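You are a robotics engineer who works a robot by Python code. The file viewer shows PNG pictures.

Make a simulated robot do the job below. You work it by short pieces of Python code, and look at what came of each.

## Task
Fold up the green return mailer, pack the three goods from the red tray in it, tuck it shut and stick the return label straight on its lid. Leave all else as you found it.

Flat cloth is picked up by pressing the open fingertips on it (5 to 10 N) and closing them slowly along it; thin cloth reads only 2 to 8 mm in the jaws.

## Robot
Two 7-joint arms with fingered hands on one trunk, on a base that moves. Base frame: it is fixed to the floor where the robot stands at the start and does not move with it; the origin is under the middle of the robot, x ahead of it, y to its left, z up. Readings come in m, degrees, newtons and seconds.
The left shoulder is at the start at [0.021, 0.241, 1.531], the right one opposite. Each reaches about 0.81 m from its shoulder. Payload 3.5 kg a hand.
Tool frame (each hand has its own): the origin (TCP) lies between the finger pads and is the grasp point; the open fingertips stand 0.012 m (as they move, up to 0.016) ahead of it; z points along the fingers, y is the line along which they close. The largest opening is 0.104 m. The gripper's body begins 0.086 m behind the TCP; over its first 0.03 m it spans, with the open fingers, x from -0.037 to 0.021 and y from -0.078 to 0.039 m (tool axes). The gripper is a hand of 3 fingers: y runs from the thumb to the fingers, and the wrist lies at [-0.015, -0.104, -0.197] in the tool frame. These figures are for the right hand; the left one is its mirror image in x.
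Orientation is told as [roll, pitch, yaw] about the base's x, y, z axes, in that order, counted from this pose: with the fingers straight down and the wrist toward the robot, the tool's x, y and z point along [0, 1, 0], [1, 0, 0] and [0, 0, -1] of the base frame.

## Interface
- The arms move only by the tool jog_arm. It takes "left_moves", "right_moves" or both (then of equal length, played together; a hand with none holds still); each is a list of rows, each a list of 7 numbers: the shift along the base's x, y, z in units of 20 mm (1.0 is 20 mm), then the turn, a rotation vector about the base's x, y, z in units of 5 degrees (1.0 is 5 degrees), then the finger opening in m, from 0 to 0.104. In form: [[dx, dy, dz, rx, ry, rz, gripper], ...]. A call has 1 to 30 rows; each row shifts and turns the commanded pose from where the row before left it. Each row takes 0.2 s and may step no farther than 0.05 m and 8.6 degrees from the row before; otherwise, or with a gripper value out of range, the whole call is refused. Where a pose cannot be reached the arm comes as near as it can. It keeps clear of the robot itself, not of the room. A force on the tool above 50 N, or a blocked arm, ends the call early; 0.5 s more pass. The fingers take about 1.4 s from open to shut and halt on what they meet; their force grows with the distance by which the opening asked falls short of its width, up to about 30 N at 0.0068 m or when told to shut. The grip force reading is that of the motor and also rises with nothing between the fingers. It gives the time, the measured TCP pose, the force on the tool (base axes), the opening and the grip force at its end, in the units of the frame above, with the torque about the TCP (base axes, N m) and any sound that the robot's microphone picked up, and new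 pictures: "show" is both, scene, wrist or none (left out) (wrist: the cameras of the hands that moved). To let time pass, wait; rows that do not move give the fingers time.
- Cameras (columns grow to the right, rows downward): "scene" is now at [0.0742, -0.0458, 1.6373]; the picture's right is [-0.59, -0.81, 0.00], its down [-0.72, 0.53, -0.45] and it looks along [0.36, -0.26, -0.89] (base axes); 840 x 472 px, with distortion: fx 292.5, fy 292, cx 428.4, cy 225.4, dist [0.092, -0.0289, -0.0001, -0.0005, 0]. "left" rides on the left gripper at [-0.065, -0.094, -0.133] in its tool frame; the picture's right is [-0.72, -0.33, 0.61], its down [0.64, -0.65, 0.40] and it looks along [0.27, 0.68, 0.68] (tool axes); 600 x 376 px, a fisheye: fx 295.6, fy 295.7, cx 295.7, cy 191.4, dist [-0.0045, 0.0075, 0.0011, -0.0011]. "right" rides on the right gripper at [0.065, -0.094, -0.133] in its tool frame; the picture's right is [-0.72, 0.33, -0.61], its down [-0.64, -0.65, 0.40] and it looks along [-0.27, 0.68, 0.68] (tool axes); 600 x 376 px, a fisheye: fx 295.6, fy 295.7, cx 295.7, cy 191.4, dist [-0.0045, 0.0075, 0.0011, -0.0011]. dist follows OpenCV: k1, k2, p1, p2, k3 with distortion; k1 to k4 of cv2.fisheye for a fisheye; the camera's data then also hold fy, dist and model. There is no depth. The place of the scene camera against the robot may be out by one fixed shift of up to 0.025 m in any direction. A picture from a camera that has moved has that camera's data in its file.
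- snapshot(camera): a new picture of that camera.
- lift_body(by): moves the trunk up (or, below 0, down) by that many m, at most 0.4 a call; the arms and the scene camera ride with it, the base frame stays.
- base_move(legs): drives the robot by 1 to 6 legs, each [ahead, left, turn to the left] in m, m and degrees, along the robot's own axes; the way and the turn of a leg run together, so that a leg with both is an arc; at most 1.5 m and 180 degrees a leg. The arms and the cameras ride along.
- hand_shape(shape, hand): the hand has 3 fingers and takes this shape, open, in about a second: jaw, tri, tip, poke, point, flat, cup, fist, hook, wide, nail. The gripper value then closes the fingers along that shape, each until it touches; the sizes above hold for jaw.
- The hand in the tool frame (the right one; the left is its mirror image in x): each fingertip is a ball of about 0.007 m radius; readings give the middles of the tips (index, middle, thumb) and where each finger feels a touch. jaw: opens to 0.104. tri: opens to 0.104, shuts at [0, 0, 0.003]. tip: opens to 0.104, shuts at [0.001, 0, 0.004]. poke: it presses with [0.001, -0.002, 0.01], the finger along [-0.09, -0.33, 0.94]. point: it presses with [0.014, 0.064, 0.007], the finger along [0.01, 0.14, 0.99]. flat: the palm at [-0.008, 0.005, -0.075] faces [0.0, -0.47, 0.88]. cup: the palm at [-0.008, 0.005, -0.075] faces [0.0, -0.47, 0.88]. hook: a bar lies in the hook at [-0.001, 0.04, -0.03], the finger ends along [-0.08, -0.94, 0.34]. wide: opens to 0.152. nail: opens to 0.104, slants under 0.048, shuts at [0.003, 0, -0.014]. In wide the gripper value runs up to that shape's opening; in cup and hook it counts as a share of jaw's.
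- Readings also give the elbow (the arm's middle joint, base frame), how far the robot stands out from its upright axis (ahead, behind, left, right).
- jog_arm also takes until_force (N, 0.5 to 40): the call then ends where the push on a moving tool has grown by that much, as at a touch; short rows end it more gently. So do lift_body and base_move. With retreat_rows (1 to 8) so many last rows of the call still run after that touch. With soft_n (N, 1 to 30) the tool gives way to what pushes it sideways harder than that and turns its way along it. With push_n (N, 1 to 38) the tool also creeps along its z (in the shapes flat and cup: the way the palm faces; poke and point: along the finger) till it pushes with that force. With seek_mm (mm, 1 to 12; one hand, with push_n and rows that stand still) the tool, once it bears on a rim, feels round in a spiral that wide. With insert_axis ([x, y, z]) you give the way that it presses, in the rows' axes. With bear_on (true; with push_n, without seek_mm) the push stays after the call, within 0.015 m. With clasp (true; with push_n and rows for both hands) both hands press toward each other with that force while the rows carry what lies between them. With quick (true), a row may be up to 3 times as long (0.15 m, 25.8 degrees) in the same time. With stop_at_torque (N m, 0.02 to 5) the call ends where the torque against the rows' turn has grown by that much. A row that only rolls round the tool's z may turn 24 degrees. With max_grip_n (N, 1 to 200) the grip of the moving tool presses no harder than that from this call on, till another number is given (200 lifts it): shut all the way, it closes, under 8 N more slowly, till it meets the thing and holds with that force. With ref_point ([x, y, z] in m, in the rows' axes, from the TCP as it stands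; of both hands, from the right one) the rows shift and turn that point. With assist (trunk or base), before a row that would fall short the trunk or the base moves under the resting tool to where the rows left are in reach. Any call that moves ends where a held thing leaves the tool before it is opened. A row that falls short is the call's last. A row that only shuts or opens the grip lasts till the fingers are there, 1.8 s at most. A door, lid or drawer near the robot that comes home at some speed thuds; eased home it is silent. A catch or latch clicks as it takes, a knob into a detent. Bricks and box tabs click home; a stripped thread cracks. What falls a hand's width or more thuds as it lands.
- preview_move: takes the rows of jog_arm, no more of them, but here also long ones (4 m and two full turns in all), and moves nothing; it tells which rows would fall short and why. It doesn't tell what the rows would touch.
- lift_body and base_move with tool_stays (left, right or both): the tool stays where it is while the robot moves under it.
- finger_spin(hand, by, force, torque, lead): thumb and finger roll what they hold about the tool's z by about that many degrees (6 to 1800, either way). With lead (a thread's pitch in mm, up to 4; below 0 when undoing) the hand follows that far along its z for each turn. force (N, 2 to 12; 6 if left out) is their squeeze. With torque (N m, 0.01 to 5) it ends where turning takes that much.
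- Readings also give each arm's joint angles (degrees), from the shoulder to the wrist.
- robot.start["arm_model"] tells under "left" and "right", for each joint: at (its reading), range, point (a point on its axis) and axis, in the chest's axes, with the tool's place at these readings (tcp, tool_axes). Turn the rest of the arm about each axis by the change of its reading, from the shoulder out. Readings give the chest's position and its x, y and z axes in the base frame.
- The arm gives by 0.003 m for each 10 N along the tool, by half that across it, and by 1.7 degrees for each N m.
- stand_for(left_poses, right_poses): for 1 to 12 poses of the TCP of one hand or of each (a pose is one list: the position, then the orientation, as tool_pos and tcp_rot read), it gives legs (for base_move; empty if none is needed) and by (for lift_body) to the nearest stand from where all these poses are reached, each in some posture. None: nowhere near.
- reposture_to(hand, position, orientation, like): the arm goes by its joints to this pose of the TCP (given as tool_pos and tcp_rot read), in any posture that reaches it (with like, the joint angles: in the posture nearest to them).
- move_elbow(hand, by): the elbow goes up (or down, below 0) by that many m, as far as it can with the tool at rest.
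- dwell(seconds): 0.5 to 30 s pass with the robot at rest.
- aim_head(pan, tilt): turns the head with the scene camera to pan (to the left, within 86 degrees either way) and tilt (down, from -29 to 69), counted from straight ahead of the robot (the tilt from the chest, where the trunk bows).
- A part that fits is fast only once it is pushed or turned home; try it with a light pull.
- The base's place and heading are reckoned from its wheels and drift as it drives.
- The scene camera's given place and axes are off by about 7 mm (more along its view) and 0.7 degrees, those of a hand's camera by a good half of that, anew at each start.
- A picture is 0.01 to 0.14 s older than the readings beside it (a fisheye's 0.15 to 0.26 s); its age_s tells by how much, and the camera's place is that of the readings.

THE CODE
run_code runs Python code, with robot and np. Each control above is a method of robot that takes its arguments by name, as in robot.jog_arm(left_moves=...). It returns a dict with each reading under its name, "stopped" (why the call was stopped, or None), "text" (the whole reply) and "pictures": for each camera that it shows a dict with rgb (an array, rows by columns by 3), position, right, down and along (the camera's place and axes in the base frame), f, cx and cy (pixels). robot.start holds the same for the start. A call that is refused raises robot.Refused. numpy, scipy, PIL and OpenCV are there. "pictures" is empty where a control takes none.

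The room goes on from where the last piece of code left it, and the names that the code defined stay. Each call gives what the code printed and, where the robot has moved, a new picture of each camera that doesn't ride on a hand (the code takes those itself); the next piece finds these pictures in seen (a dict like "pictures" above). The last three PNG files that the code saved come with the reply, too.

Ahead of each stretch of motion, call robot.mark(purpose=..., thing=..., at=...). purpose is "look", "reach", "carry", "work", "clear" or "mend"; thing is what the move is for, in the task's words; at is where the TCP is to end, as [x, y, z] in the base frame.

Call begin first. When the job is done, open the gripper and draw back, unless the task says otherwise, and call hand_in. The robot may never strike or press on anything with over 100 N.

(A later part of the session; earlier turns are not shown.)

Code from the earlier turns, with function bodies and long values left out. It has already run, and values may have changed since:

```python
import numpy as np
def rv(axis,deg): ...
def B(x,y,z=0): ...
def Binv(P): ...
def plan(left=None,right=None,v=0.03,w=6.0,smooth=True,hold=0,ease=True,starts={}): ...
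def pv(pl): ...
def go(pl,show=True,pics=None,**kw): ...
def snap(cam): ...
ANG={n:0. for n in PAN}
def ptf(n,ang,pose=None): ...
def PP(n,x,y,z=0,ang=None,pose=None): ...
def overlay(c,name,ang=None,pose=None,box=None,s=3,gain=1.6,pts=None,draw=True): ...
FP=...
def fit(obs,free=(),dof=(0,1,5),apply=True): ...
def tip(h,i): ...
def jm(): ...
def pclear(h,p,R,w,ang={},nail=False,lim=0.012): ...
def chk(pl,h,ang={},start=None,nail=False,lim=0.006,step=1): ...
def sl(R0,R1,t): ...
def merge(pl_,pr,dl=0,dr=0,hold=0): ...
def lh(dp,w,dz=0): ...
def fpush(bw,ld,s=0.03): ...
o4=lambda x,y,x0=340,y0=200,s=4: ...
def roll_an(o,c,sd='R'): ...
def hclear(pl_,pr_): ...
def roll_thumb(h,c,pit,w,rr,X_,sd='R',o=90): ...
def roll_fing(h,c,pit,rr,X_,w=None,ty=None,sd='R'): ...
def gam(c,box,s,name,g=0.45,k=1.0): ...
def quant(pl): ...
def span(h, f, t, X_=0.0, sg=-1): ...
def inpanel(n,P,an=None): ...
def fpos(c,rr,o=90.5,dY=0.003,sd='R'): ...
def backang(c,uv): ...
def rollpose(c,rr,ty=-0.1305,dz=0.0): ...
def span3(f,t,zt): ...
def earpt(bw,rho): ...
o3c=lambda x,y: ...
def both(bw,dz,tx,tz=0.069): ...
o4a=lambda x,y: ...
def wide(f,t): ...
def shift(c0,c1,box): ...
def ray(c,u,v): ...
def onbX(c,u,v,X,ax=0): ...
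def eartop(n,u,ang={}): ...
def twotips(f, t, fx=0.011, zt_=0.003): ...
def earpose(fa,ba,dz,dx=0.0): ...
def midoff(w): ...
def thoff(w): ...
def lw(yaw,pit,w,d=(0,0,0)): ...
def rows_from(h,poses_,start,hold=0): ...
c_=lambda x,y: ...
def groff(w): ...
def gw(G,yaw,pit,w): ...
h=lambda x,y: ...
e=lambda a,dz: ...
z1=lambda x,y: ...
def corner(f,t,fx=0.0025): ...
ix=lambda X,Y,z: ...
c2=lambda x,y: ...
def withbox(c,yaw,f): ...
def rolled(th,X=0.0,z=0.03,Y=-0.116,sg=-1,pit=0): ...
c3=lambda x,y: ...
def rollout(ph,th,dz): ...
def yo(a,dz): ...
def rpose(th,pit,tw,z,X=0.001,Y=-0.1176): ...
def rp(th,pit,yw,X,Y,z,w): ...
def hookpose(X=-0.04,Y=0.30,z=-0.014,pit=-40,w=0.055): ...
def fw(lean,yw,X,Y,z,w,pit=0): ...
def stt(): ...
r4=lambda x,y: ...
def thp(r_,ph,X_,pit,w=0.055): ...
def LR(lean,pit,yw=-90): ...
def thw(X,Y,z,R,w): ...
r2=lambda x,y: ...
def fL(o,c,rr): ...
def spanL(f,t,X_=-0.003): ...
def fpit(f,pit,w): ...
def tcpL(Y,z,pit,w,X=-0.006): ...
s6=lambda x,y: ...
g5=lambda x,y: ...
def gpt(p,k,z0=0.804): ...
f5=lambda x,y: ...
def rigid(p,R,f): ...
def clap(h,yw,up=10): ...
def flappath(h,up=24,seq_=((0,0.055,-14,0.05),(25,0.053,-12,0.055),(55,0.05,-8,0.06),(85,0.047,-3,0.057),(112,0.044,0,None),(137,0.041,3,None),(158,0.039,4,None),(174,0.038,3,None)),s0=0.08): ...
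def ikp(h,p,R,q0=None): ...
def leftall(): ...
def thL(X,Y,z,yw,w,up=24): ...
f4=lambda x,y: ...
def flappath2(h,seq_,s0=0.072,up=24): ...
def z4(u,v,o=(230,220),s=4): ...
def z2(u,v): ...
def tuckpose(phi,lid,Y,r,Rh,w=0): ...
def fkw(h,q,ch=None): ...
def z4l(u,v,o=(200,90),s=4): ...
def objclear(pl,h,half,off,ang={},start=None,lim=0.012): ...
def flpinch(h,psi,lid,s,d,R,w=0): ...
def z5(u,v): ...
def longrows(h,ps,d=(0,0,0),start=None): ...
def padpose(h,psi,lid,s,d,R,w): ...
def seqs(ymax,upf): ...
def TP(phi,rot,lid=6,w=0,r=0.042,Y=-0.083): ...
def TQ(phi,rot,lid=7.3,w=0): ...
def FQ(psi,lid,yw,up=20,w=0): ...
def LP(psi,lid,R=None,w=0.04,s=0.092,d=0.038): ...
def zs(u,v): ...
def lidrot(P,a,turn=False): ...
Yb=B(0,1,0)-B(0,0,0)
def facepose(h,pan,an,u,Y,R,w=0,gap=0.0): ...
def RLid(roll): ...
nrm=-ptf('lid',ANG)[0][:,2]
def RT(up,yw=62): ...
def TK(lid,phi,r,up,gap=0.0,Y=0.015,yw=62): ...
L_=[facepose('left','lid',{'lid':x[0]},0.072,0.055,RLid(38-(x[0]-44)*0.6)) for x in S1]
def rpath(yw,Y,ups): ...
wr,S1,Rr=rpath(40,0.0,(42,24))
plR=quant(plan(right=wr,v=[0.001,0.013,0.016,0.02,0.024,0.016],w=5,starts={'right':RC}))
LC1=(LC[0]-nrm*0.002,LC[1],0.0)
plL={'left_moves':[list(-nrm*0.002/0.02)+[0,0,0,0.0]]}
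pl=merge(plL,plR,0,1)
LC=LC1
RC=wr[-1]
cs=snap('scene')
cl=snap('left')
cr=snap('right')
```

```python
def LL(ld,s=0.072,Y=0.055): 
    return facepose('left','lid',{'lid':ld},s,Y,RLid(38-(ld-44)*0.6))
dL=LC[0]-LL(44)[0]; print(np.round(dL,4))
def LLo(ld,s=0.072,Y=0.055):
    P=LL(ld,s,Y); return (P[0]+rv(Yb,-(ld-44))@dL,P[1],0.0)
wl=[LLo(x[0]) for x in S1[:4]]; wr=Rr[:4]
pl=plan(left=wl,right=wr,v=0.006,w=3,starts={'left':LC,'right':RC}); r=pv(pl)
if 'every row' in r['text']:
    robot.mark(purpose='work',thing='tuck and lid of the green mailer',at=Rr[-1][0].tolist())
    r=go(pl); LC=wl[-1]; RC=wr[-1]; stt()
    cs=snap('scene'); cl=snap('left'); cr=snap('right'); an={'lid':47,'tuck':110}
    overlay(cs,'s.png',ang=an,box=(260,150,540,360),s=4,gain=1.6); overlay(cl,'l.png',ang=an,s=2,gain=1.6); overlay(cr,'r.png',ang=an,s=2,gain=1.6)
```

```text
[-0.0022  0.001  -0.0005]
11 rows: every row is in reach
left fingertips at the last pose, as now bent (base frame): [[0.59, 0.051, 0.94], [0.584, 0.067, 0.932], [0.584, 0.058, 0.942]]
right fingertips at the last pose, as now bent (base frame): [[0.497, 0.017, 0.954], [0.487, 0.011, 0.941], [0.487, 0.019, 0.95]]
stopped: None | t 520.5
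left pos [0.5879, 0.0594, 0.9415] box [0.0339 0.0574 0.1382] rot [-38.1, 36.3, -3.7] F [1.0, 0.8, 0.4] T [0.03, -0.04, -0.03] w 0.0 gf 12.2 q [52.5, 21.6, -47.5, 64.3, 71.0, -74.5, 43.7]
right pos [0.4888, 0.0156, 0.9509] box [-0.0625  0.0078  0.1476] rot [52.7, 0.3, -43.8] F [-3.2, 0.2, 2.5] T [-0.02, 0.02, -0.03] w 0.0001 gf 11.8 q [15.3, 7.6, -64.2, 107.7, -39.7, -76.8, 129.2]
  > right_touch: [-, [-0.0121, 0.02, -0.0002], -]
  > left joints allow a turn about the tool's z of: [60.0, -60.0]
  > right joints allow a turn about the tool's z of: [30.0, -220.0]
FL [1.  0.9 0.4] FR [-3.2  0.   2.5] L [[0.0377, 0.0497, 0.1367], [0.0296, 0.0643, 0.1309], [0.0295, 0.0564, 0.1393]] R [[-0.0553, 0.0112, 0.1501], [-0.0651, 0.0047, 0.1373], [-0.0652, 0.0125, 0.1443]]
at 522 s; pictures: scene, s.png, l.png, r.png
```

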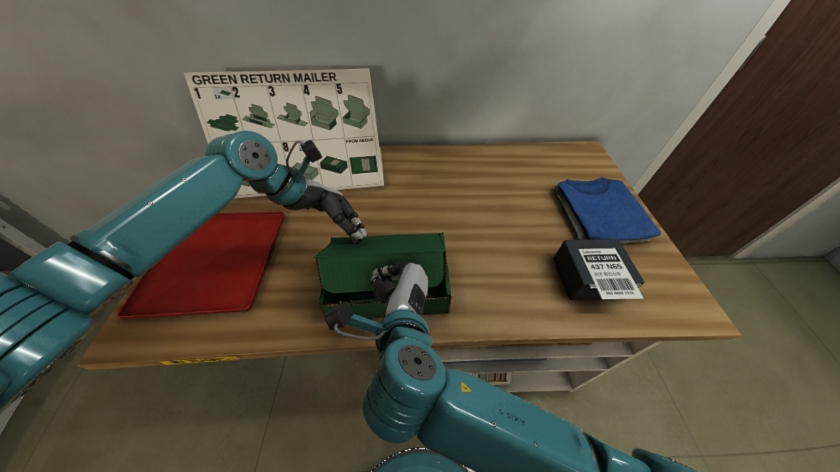

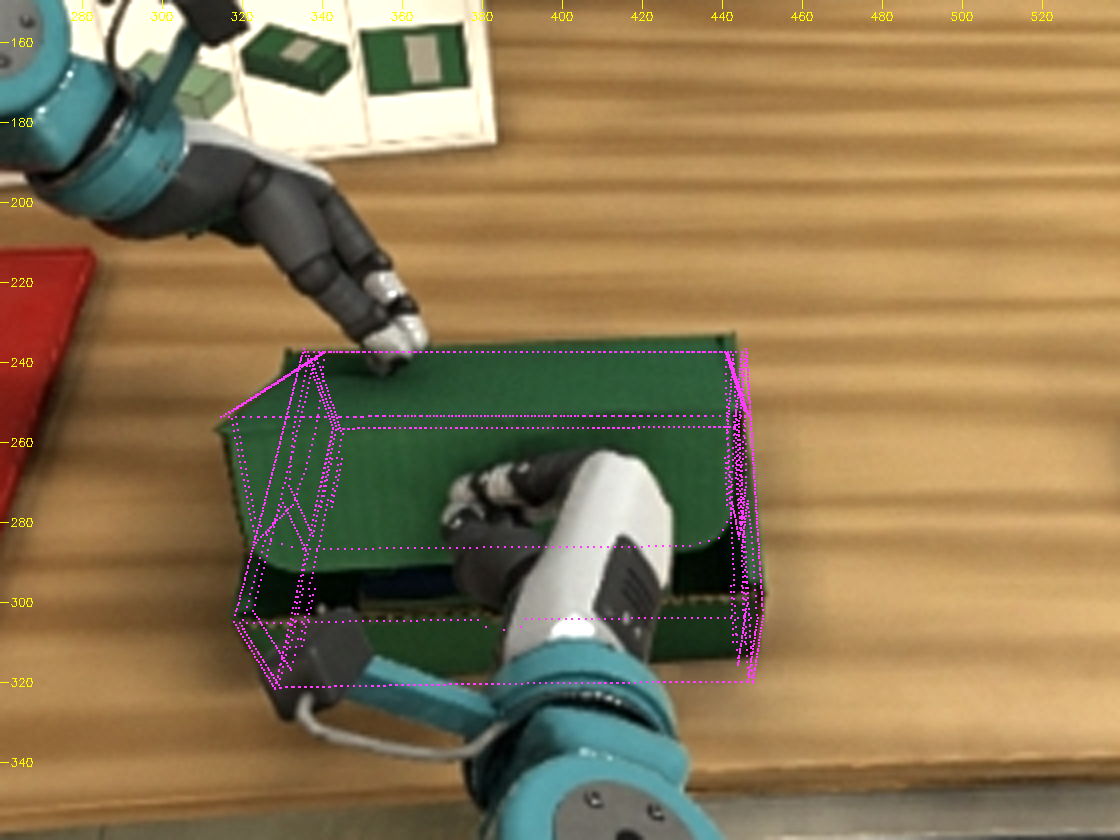

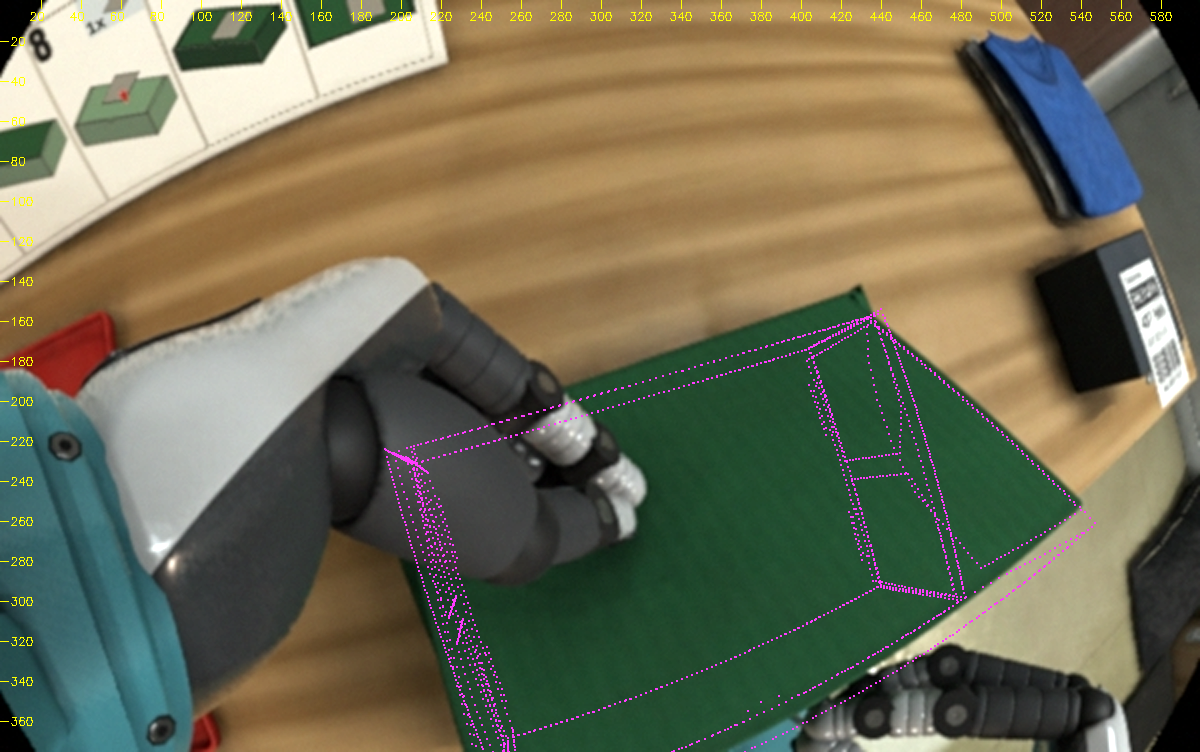

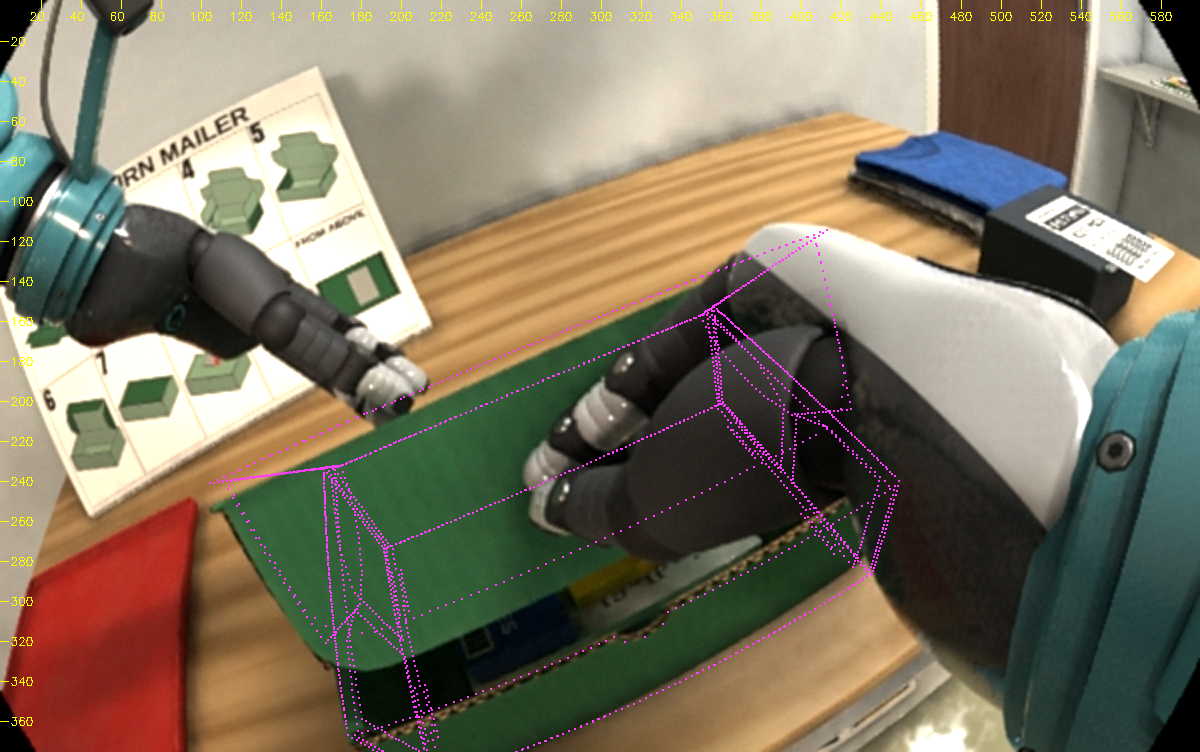

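```python
FP['tkL']=('tuck',0.358,0.105); FP['tcLo']=('lid',0.305,0.115); FP['tcRo']=('lid',0.305,-0.115)
ANG.update(lid=51,tuck=97)
obs=[(cs,'tcLo',*zs(217,428)),(cs,'obR',*zs(736,333)),(cs,'obL',*zs(286,350)),(cs,'fwL',*zs(236,620)),(cs,'fwR',*zs(766,594)),(cs,'FR',*zs(755,657)),(cs,('tuck',0.376,0.08),*zs(310,571)),(cs,('tuck',0.376,-0.085),*zs(685,549)),
 (cl,'obR',*z2(862,286)),(cl,'tcRo',*z2(1082,503)),(cr,'tcLo',*z2(211,509)),(cr,'notch',*z2(642,637)),(cr,('tuck',0.376,0.085),*z2(365,670)),(cr,'fwL',*z2(352,745))]
pose,an=fit(obs,free=['lid','tuck','front'],dof=(0,1,5),apply=True)
Yb=B(0,1,0)-B(0,0,0); Xb=B(1,0,0)-B(0,0,0); stt()
overlay(cs,'s.png',box=(260,150,540,360),s=4,gain=1.6); overlay(cr,'r.png',s=2,gain=1.6)
for h,pan in (('left','lid'),('right','tuck')):
    Rp,t=ptf(pan,ANG); x0=0.155 if pan=='lid' else 0.305
    print(h,[np.round((tip(h,i)-t)@Rp-[x0,0,0],4).tolist() for i in range(3)])
print(np.round(Binv(PP('tuck',0.376,0)),4))
```

```text
pose [0.0074 0.0038 0.     0.     0.     2.5063] {'lid': np.float64(50.0), 'tuck': np.float64(91.9), 'front': np.float64(84.5)}
res [[-2.3, 0.5], [-1.2, -0.8], [1.0, -1.3], [0.2, 2.9], [-2.6, 2.7], [-1.4, -0.0], [-0.6, 2.4], [-0.1, 3.4], [-0.6, 1.0], [-0.5, 0.2], [-3.2, -1.0], [0.1, -2.4], [8.3, -0.6], [2.0, -0.4]]
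{'c': array([0.5583, 0.0075, 0.8033]), 'yaw': np.float64(-0.8646726599192642)}
FL [1.  0.8 0.4] FR [-3.2  0.2  2.5] L [[0.0323, 0.0445, 0.1367], [0.0248, 0.0594, 0.1309], [0.0243, 0.0516, 0.1393]] R [[-0.0623, 0.0101, 0.1501], [-0.0724, 0.004, 0.1373], [-0.0722, 0.0118, 0.1443]]
left [[0.0728, 0.0445, -0.0186], [0.075, 0.0594, -0.0094], [0.0806, 0.0516, -0.0156]]
right [[0.0302, 0.0101, -0.0058], [0.0466, 0.004, -0.0061], [0.0409, 0.0118, -0.0102]]
[-0.0822 -0.      0.1141]
at 522 s; pictures: s.png, r.png
```

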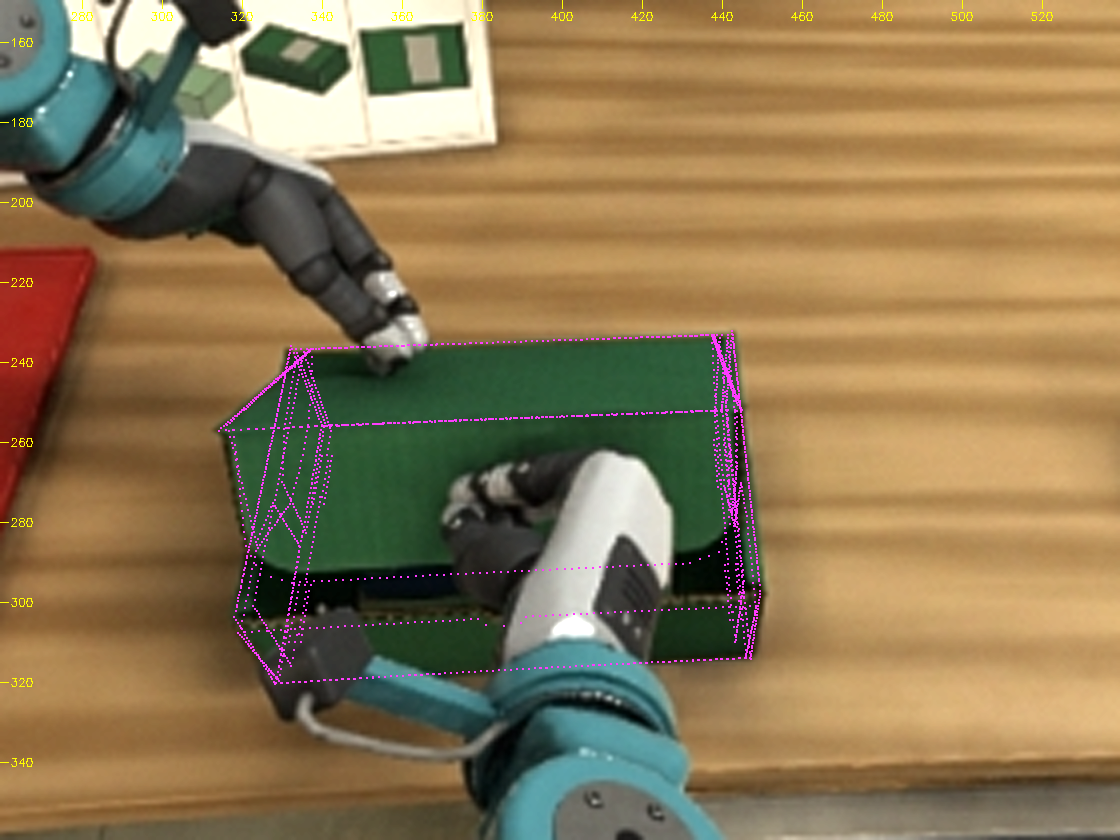

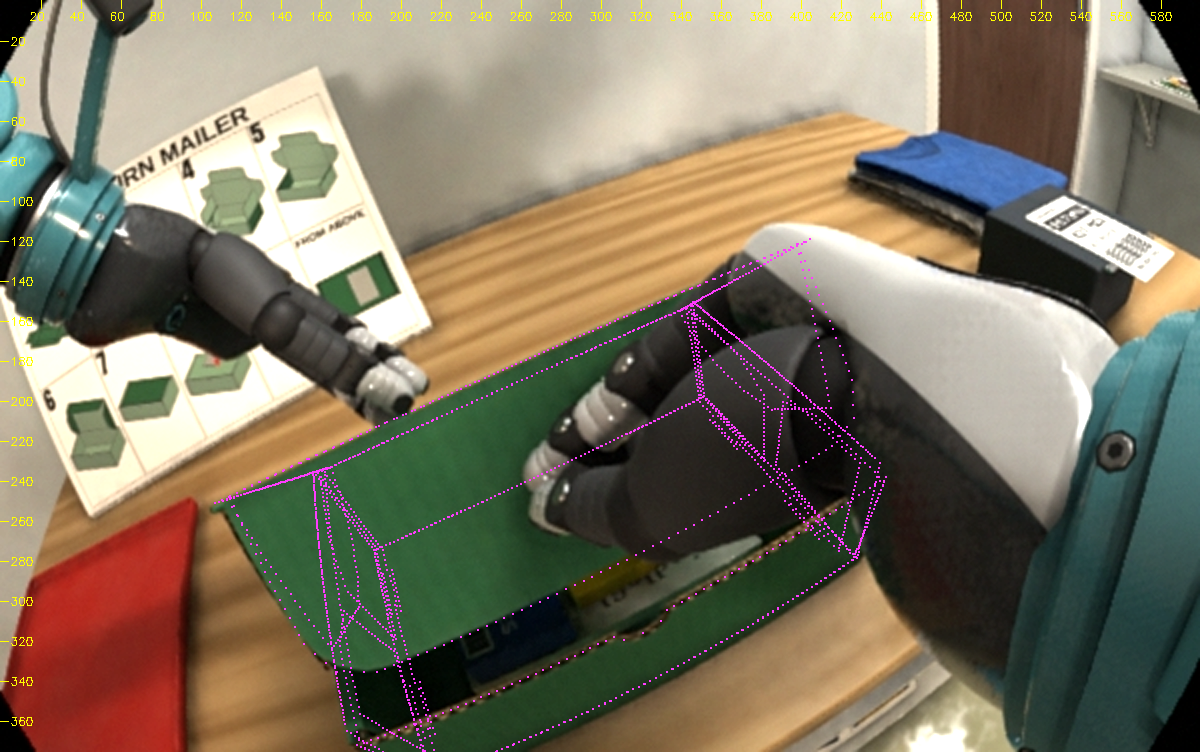

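```python
ANG.update(tuck=96)
def LLp(ld,s,pen,Y=0.052):
    R=RLid(38-(ld-44)*0.6); return facepose('left','lid',{'lid':ld},s,Y,R,0.0,-pen)
print(np.round(Binv(LC[0]),4),np.round(Binv(LLp(50,0.075,0)[0]),4),'|',np.round(Binv(RC[0]),4),np.round(Binv(TK(50,96,0.047,37,0,-0.002,42)[0]),4))
wl=[LLp(53,0.077,0.002),LLp(56,0.078,0.003)]
wr=[TK(52,101,0.047,35,0,-0.002,42),TK(55.5,114,0.047,32,0,-0.002,42)]
print([np.round(Binv(x[0]),4) for x in wl+wr])
pl=plan(left=wl,right=wr,v=0.003,w=2,starts={'left':LC,'right':RC}); r=pv(pl)
if 'every row' in r['text']:
    r=go(pl); LC=wl[-1]; RC=wr[-1]; stt()
    cs=snap('scene'); cl=snap('left'); cr=snap('right'); an={'lid':56,'tuck':110}
    overlay(cs,'s.png',ang=an,box=(260,150,540,360),s=4,gain=1.6); overlay(cl,'l.png',ang=an,s=2,gain=1.6); overlay(cr,'r.png',ang=an,s=2,gain=1.6)
```

```text
[0.0282 0.0527 0.1375] [0.0301 0.0538 0.1378] | [-0.0686  0.0063  0.146 ] [-0.0752  0.0052  0.1474]
[array([0.0243, 0.0538, 0.1349]), array([0.02  , 0.0538, 0.1319]), array([-0.0743,  0.0049,  0.1397]), array([-0.0715,  0.0045,  0.1264])]
9 rows: every row is in reach
left fingertips at the last pose, as now bent (base frame): [[0.583, 0.053, 0.934], [0.576, 0.068, 0.926], [0.575, 0.06, 0.936]]
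right fingertips at the last pose, as now bent (base frame): [[0.493, 0.016, 0.936], [0.484, 0.01, 0.922], [0.486, 0.017, 0.93]]
stopped: None | t 526.3
left pos [0.5811, 0.06, 0.9354] box [0.022  0.0528 0.1321] rot [-37.7, 30.8, -1.0] F [0.8, 0.1, 2.4] T [0.0, 0.03, -0.03] w 0.0 gf 11.9 q [47.3, 25.9, -47.0, 75.4, 66.4, -69.1, 49.3]
right pos [0.485, 0.0115, 0.9318] box [-0.0734  0.0029  0.1285] rot [57.8, 0.2, -43.3] F [-3.9, -2.1, 0.9] T [-0.01, 0.05, -0.05] w 0.0001 gf 11.4 q [13.9, 10.4, -66.0, 104.1, -44.9, -69.7, 138.9]
  > right_touch: [-, [-0.0109, 0.021, 0.0001], -]
  > left joints allow a turn about the tool's z of: [70.0, -70.0]
  > right joints allow a turn about the tool's z of: [40.0, -360.0]
FL [0.8 0.1 2.4] FR [-3.9 -2.2  0.9] L [[0.0259, 0.0451, 0.1309], [0.0184, 0.0598, 0.1245], [0.0175, 0.0519, 0.1327]] R [[-0.068, 0.0064, 0.1312], [-0.0759, 0.0006, 0.1179], [-0.0758, 0.0078, 0.1254]]
at 528 s; pictures: scene, s.png, l.png, r.png
```

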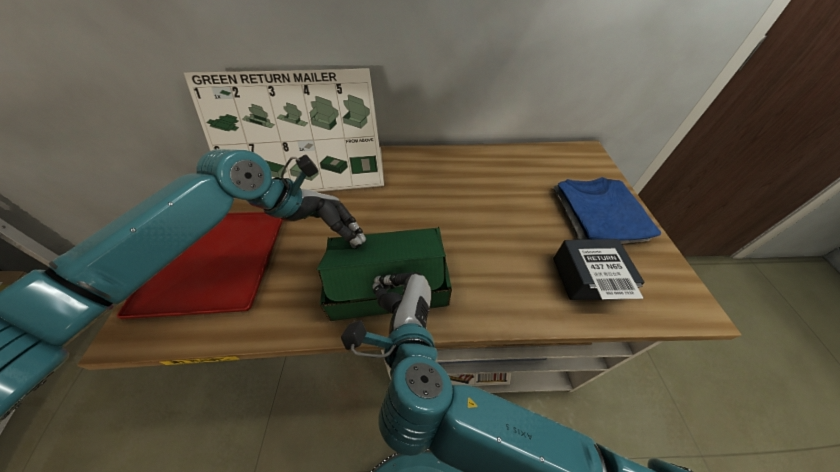

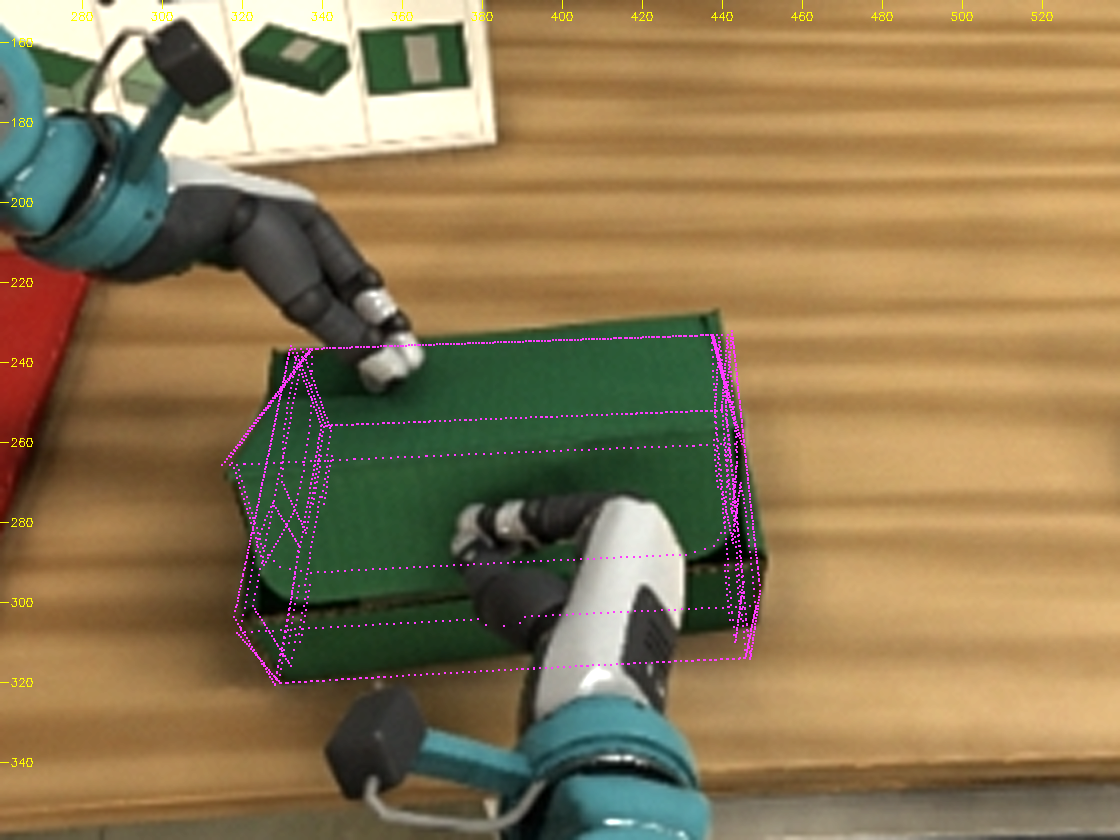

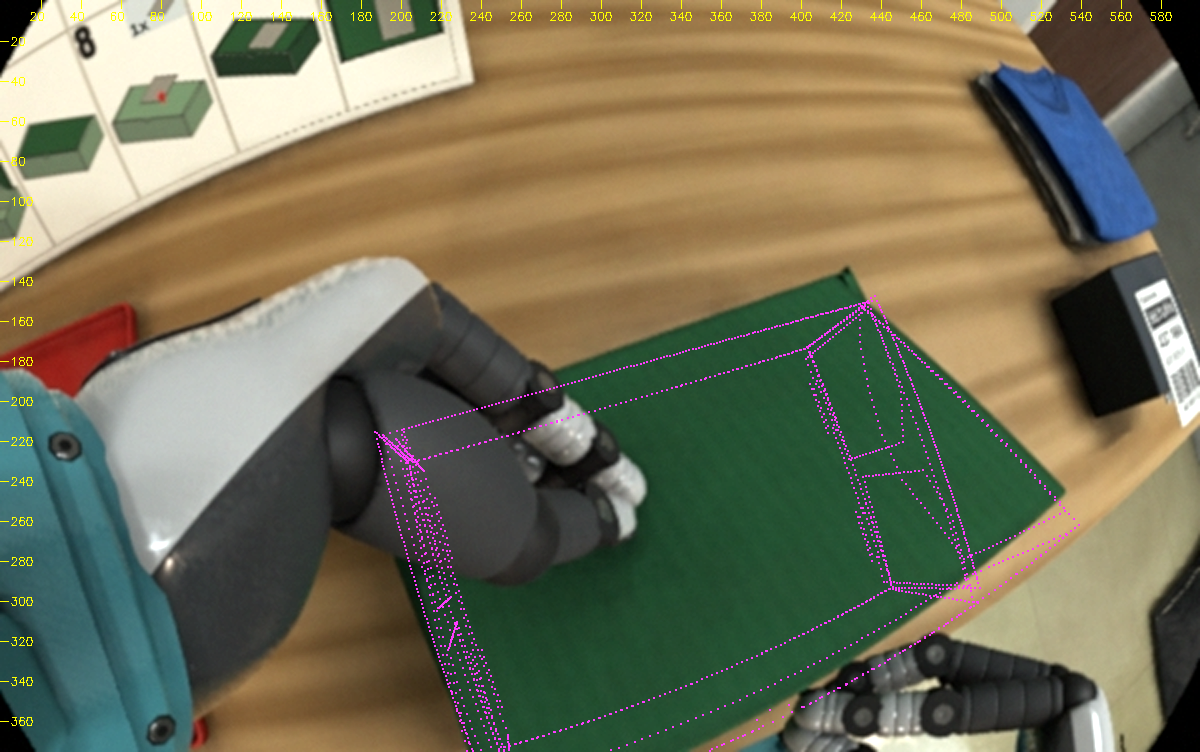

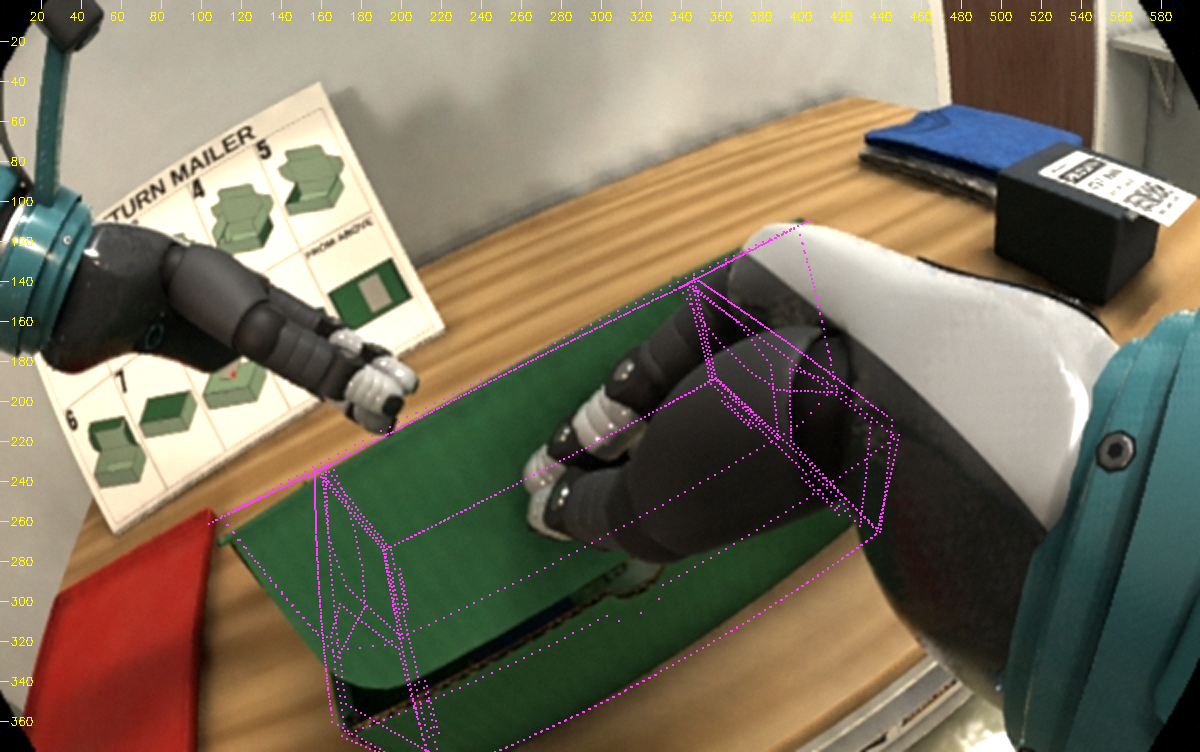

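```python
ANG.update(lid=58,tuck=98)
obs=[(cs,'tcLo',*zs(222,474)),(cs,'obR',*zs(721,311)),(cs,'obL',*zs(274,351)),(cs,'fwL',*zs(240,624)),(cs,'fwR',*zs(768,558)),(cs,'FR',*zs(757,627)),(cs,'FL',*zs(283,684)),(cs,('tuck',0.376,0.08),*zs(312,602)),(cs,('tuck',0.376,-0.085),*zs(690,553)),
 (cl,'obR',*z2(849,267)),(cl,'tcRo',*z2(1065,491)),(cr,'tcLo',*z2(217,543)),(cr,'notch',*z2(640,594)),(cr,('tuck',0.376,0.085),*z2(385,690)),(cr,'fwL',*z2(347,728))]
pose,an=fit(obs,free=['lid','tuck','front'],dof=(0,1,5),apply=True)
Yb=B(0,1,0)-B(0,0,0); Xb=B(1,0,0)-B(0,0,0); stt()
overlay(cs,'s.png',box=(300,210,470,330),s=7,gain=1.8); overlay(cr,'r.png',box=(90,150,450,376),s=3,gain=1.8)
for h,pan in (('left','lid'),('right','tuck')):
    Rp,t=ptf(pan,ANG); x0=0.155 if pan=='lid' else 0.305
    print(h,[np.round((tip(h,i)-t)@Rp-[x0,0,0],4).tolist() for i in range(3)])
print(np.round(Binv(PP('tuck',0.376,0)),4),np.round(Binv(PP('front',-0.155,0.05)),4))
```

```text
pose [0.0085 0.0024 0.     0.     0.     3.7437] {'lid': np.float64(58.5), 'tuck': np.float64(85.6), 'front': np.float64(85.0)}
res [[-1.2, 0.5], [-1.5, -0.8], [0.5, -1.6], [1.2, 0.9], [-2.5, 3.3], [-1.5, -0.1], [-0.6, -0.8], [2.9, 3.4], [0.1, 5.5], [0.2, 1.0], [0.1, -0.2], [-2.5, -0.5], [-1.7, -2.2], [8.4, -0.5], [0.4, 0.4]]
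{'c': array([0.5669, 0.0097, 0.8033]), 'yaw': np.float64(2.8790299791650846)}
FL [0.8 0.1 2.4] FR [-4.  -1.9  0.9] L [[0.0202, 0.0416, 0.1309], [0.0136, 0.0566, 0.1245], [0.0122, 0.0488, 0.1327]] R [[-0.0761, 0.009, 0.1312], [-0.0844, 0.0038, 0.1179], [-0.0838, 0.011, 0.1254]]
left [[0.0767, 0.0416, -0.018], [0.0791, 0.0566, -0.0091], [0.0846, 0.0488, -0.0155]]
right [[0.0313, 0.009, -0.0074], [0.047, 0.0038, -0.0066], [0.0405, 0.011, -0.0104]]
[-0.0927 -0.      0.0944] [-0.0852  0.05    0.0762]
at 528 s; pictures: s.png, r.png
```

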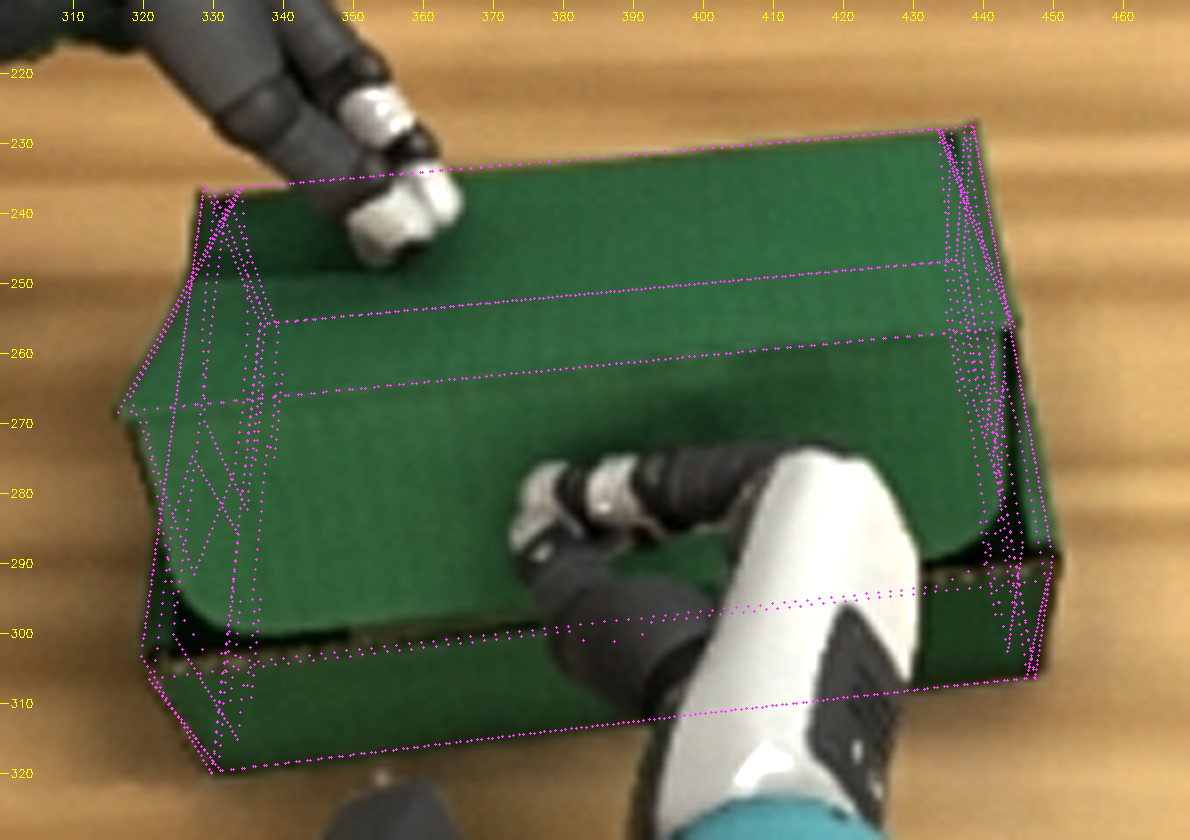

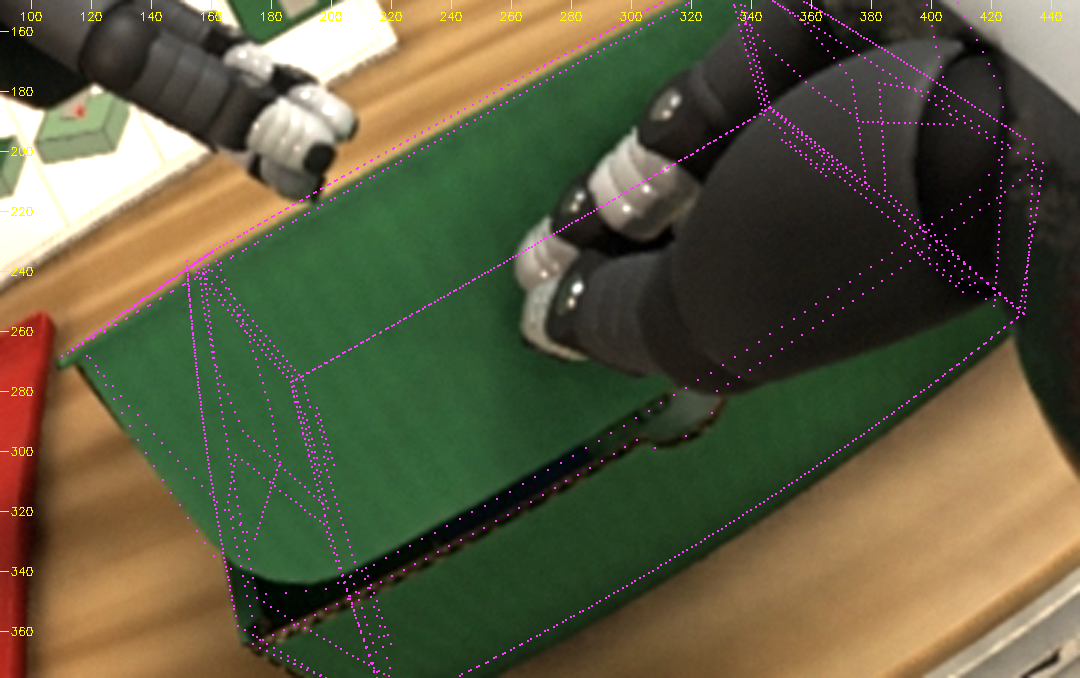

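```python
ANG.update(tuck=91)
def strad(ld,w=0.051,zf=0.063,Y=0.004,gapb=0.0,gapl=0.0,up=55):
    def mk(ro):
        R=rv(Yb,ro)@clap('left',0,up); mt=np.array([0.011,w/2+0.007,0.004])
        return B(0.0797+0.007+gapb,Y,zf)-R@mt,R,w
    lo,hi=5,60
    for _ in range(20):
        m=(lo+hi)/2; p,R,_w=mk(m); Rp,t=ptf('lid',{**ANG,'lid':ld}); th=p+R@np.array([0,-(w/2+0.007),0.002])
        d=-((th-t)@Rp)[2]-0.0025-0.008
        if d>gapl: hi=m
        else: lo=m
    return mk(m),m
for ld in (58.5,63,68,75,89):
    P,ro=strad(ld); Rp,t=ptf('lid',{**ANG,'lid':ld}); th=P[0]+P[1]@np.array([0,-0.0325,0.002])
    print(ld,round(ro,1),np.round(Binv(P[0]),3),'thumb s',round(((th-t)@Rp)[0]-0.155,3),pclear('left',*P,{'lid':ld},lim=0.01),ikp('left',P[0],P[1]))
nrm=-ptf('lid',ANG)[0][:,2]
P0,_=strad(58,gapb=0.0,gapl=0.0); Ph,_=strad(58,w=0.058,zf=0.068,gapb=0.007,gapl=0.005)
wl=[(LC[0]+nrm*0.008,LC[1],0.0),(B(0.052,0.02,0.113),sl(LC[1],Ph[1],0.5),0.045),Ph,P0]
plL=quant(plan(left=wl,v=[0.006,0.012,0.012,0.005],w=4,starts={'left':LC})); chk(plL,'left',{},LC,lim=0.005); r=pv(plL); print(np.round([x[6] for x in plL['left_moves']],3))
```

```text
58.5 38.8 [ 0.067 -0.003  0.091] thumb s 0.048 {'back': (0.0003, 60), 'lid': (0.0, 40)} ([63, 1, -47, 23, 68, -66, 32], np.float64(0.0))
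63 35.4 [ 0.066 -0.003  0.09 ] thumb s 0.048 {'back': (0.0003, 60), 'lid': (0.0, 40)} ([58, 6, -49, 37, 66, -64, 38], np.float64(0.0))
68 31.5 [ 0.064 -0.003  0.088] thumb s 0.049 {'back': (0.0002, 60), 'lid': (0.0, 40)} ([55, 9, -50, 46, 63, -62, 42], np.float64(0.0))
75 26.0 [ 0.062 -0.003  0.086] thumb s 0.049 {'back': (0.0002, 60), 'lid': (0.0, 40)} ([51, 13, -51, 56, 59, -58, 46], np.float64(0.0))
89 14.5 [ 0.058 -0.003  0.08 ] thumb s 0.051 {'back': (0.0, 60), 'lid': (-0.0, 40)} ([44, 17, -51, 69, 48, -50, 51], np.float64(0.0))
   0 [0.016 0.051 0.136] 0.0 {'lid': (0.0014, 60)}
   3 [0.033 0.04  0.13 ] 0.022 {'lid': (0.0046, 60)}
   4 [0.042 0.031 0.122] 0.032 {'lid': (0.0021, 60)}
   5 [0.05  0.022 0.115] 0.042 {'lid': (-0.0005, 60)}
   6 [0.057 0.014 0.109] 0.048 {'back': (0.0007, 60), 'lid': (-0.0023, 60)}
   7 [0.066 0.004 0.103] 0.053 {'back': (0.0012, 60), 'lid': (0.0026, 60)}
   9 [ 0.069 -0.003  0.093] 0.051 {'back': (0.0027, 60), 'lid': (0.0025, 40)}
   10 [ 0.068 -0.003  0.091] 0.051 {'back': (0.0003, 60), 'lid': (0.0004, 40)}
11 rows: every row is in reach
left fingertips at the last pose, as now bent (base frame): [[0.638, 0.002, 0.893], [0.63, 0.017, 0.887], [0.631, 0.009, 0.895]]
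[0.    0.    0.011 0.022 0.032 0.042 0.048 0.053 0.057 0.051 0.051]
at 530 s; pictures: scene
```

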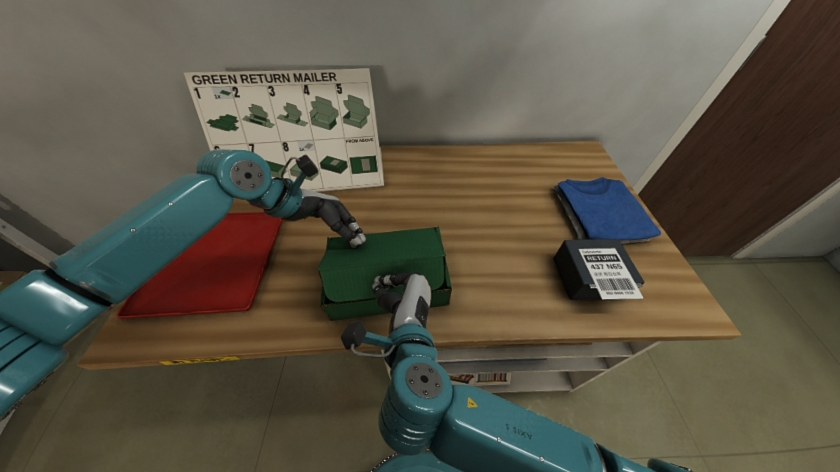

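```python
UP=47
P0,ro=strad(58,up=UP); Ph,_=strad(58,w=0.058,zf=0.068,gapb=0.008,gapl=0.006,up=UP); print(ro,ikp('left',P0[0],P0[1]),ikp('left',Ph[0],Ph[1]))
wl=[(LC[0]+nrm*0.01,LC[1],0.0),(B(0.06,0.02,0.122),sl(LC[1],Ph[1],0.5),0.048),Ph,P0]
plL=quant(plan(left=wl,v=[0.007,0.013,0.011,0.005],w=4,starts={'left':LC})); chk(plL,'left',{},LC,lim=0.005); r=pv(plL)
if 'every row' in r['text']:
    robot.mark(purpose='work',thing='lid and back wall of the green mailer',at=P0[0].tolist())
    r=go(plL); LC=P0; stt()
    cs=snap('scene'); cl=snap('left'); cr=snap('right')
    overlay(cs,'s.png',box=(300,210,470,330),s=7,gain=1.8); overlay(cr,'r.png',box=(90,150,450,376),s=3,gain=1.8); overlay(cl,'l.png',s=2,gain=1.6)
```

```text
38.29967975616455 ([57, 7, -45, 35, 70, -63, 38], np.float64(0.0)) ([55, 9, -45, 40, 69, -62, 40], np.float64(0.0))
   0 [0.016 0.051 0.136] 0.0 {'lid': (0.0017, 60)}
   10 [ 0.07  -0.001  0.093] 0.051 {'back': (0.0026, 60), 'lid': (0.0023, 40)}
   11 [ 0.068 -0.001  0.091] 0.051 {'back': (0.0003, 60), 'lid': (0.0004, 40)}
12 rows: every row is in reach
left fingertips at the last pose, as now bent (base frame): [[0.639, 0.004, 0.894], [0.63, 0.017, 0.886], [0.631, 0.01, 0.895]]
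stopped: None | t 535.0
left pos [0.643, 0.0127, 0.9069] box [ 0.0762 -0.0008  0.1036] rot [-43.5, 36.9, 2.5] F [5.8, 4.7, 24.0] T [0.25, -0.27, -0.02] w 0.0483 gf 0.1 q [58.7, 5.6, -44.2, 32.0, 70.8, -62.8, 35.2]
right pos [0.4864, 0.0134, 0.9319] box [-0.0802  0.0077  0.1286] rot [57.9, 0.2, -43.1] F [-1.7, -0.3, 1.5] T [0.04, -0.01, -0.01] w 0.0001 gf 11.8 q [14.0, 10.3, -66.0, 103.9, -44.9, -69.6, 139.0]
  > left_touch: [-, [0.0139, 0.0185, 0.0068], -]
  > right_touch: [-, [-0.0128, 0.0194, -0.0004], -]
  > left joints allow a turn about the tool's z of: [20.0, -10.0]
FL [ 6.   4.4 24. ] FR [-1.7 -0.2  1.5] L [[0.1034, -0.0084, 0.0845], [0.0901, 0.0057, 0.0847], [0.0472, -0.0024, 0.1214]] R [[-0.0754, 0.0111, 0.1326], [-0.0812, 0.0039, 0.1175], [-0.0836, 0.0137, 0.1253]]
at 536 s; pictures: scene, s.png, r.png, l.png
```

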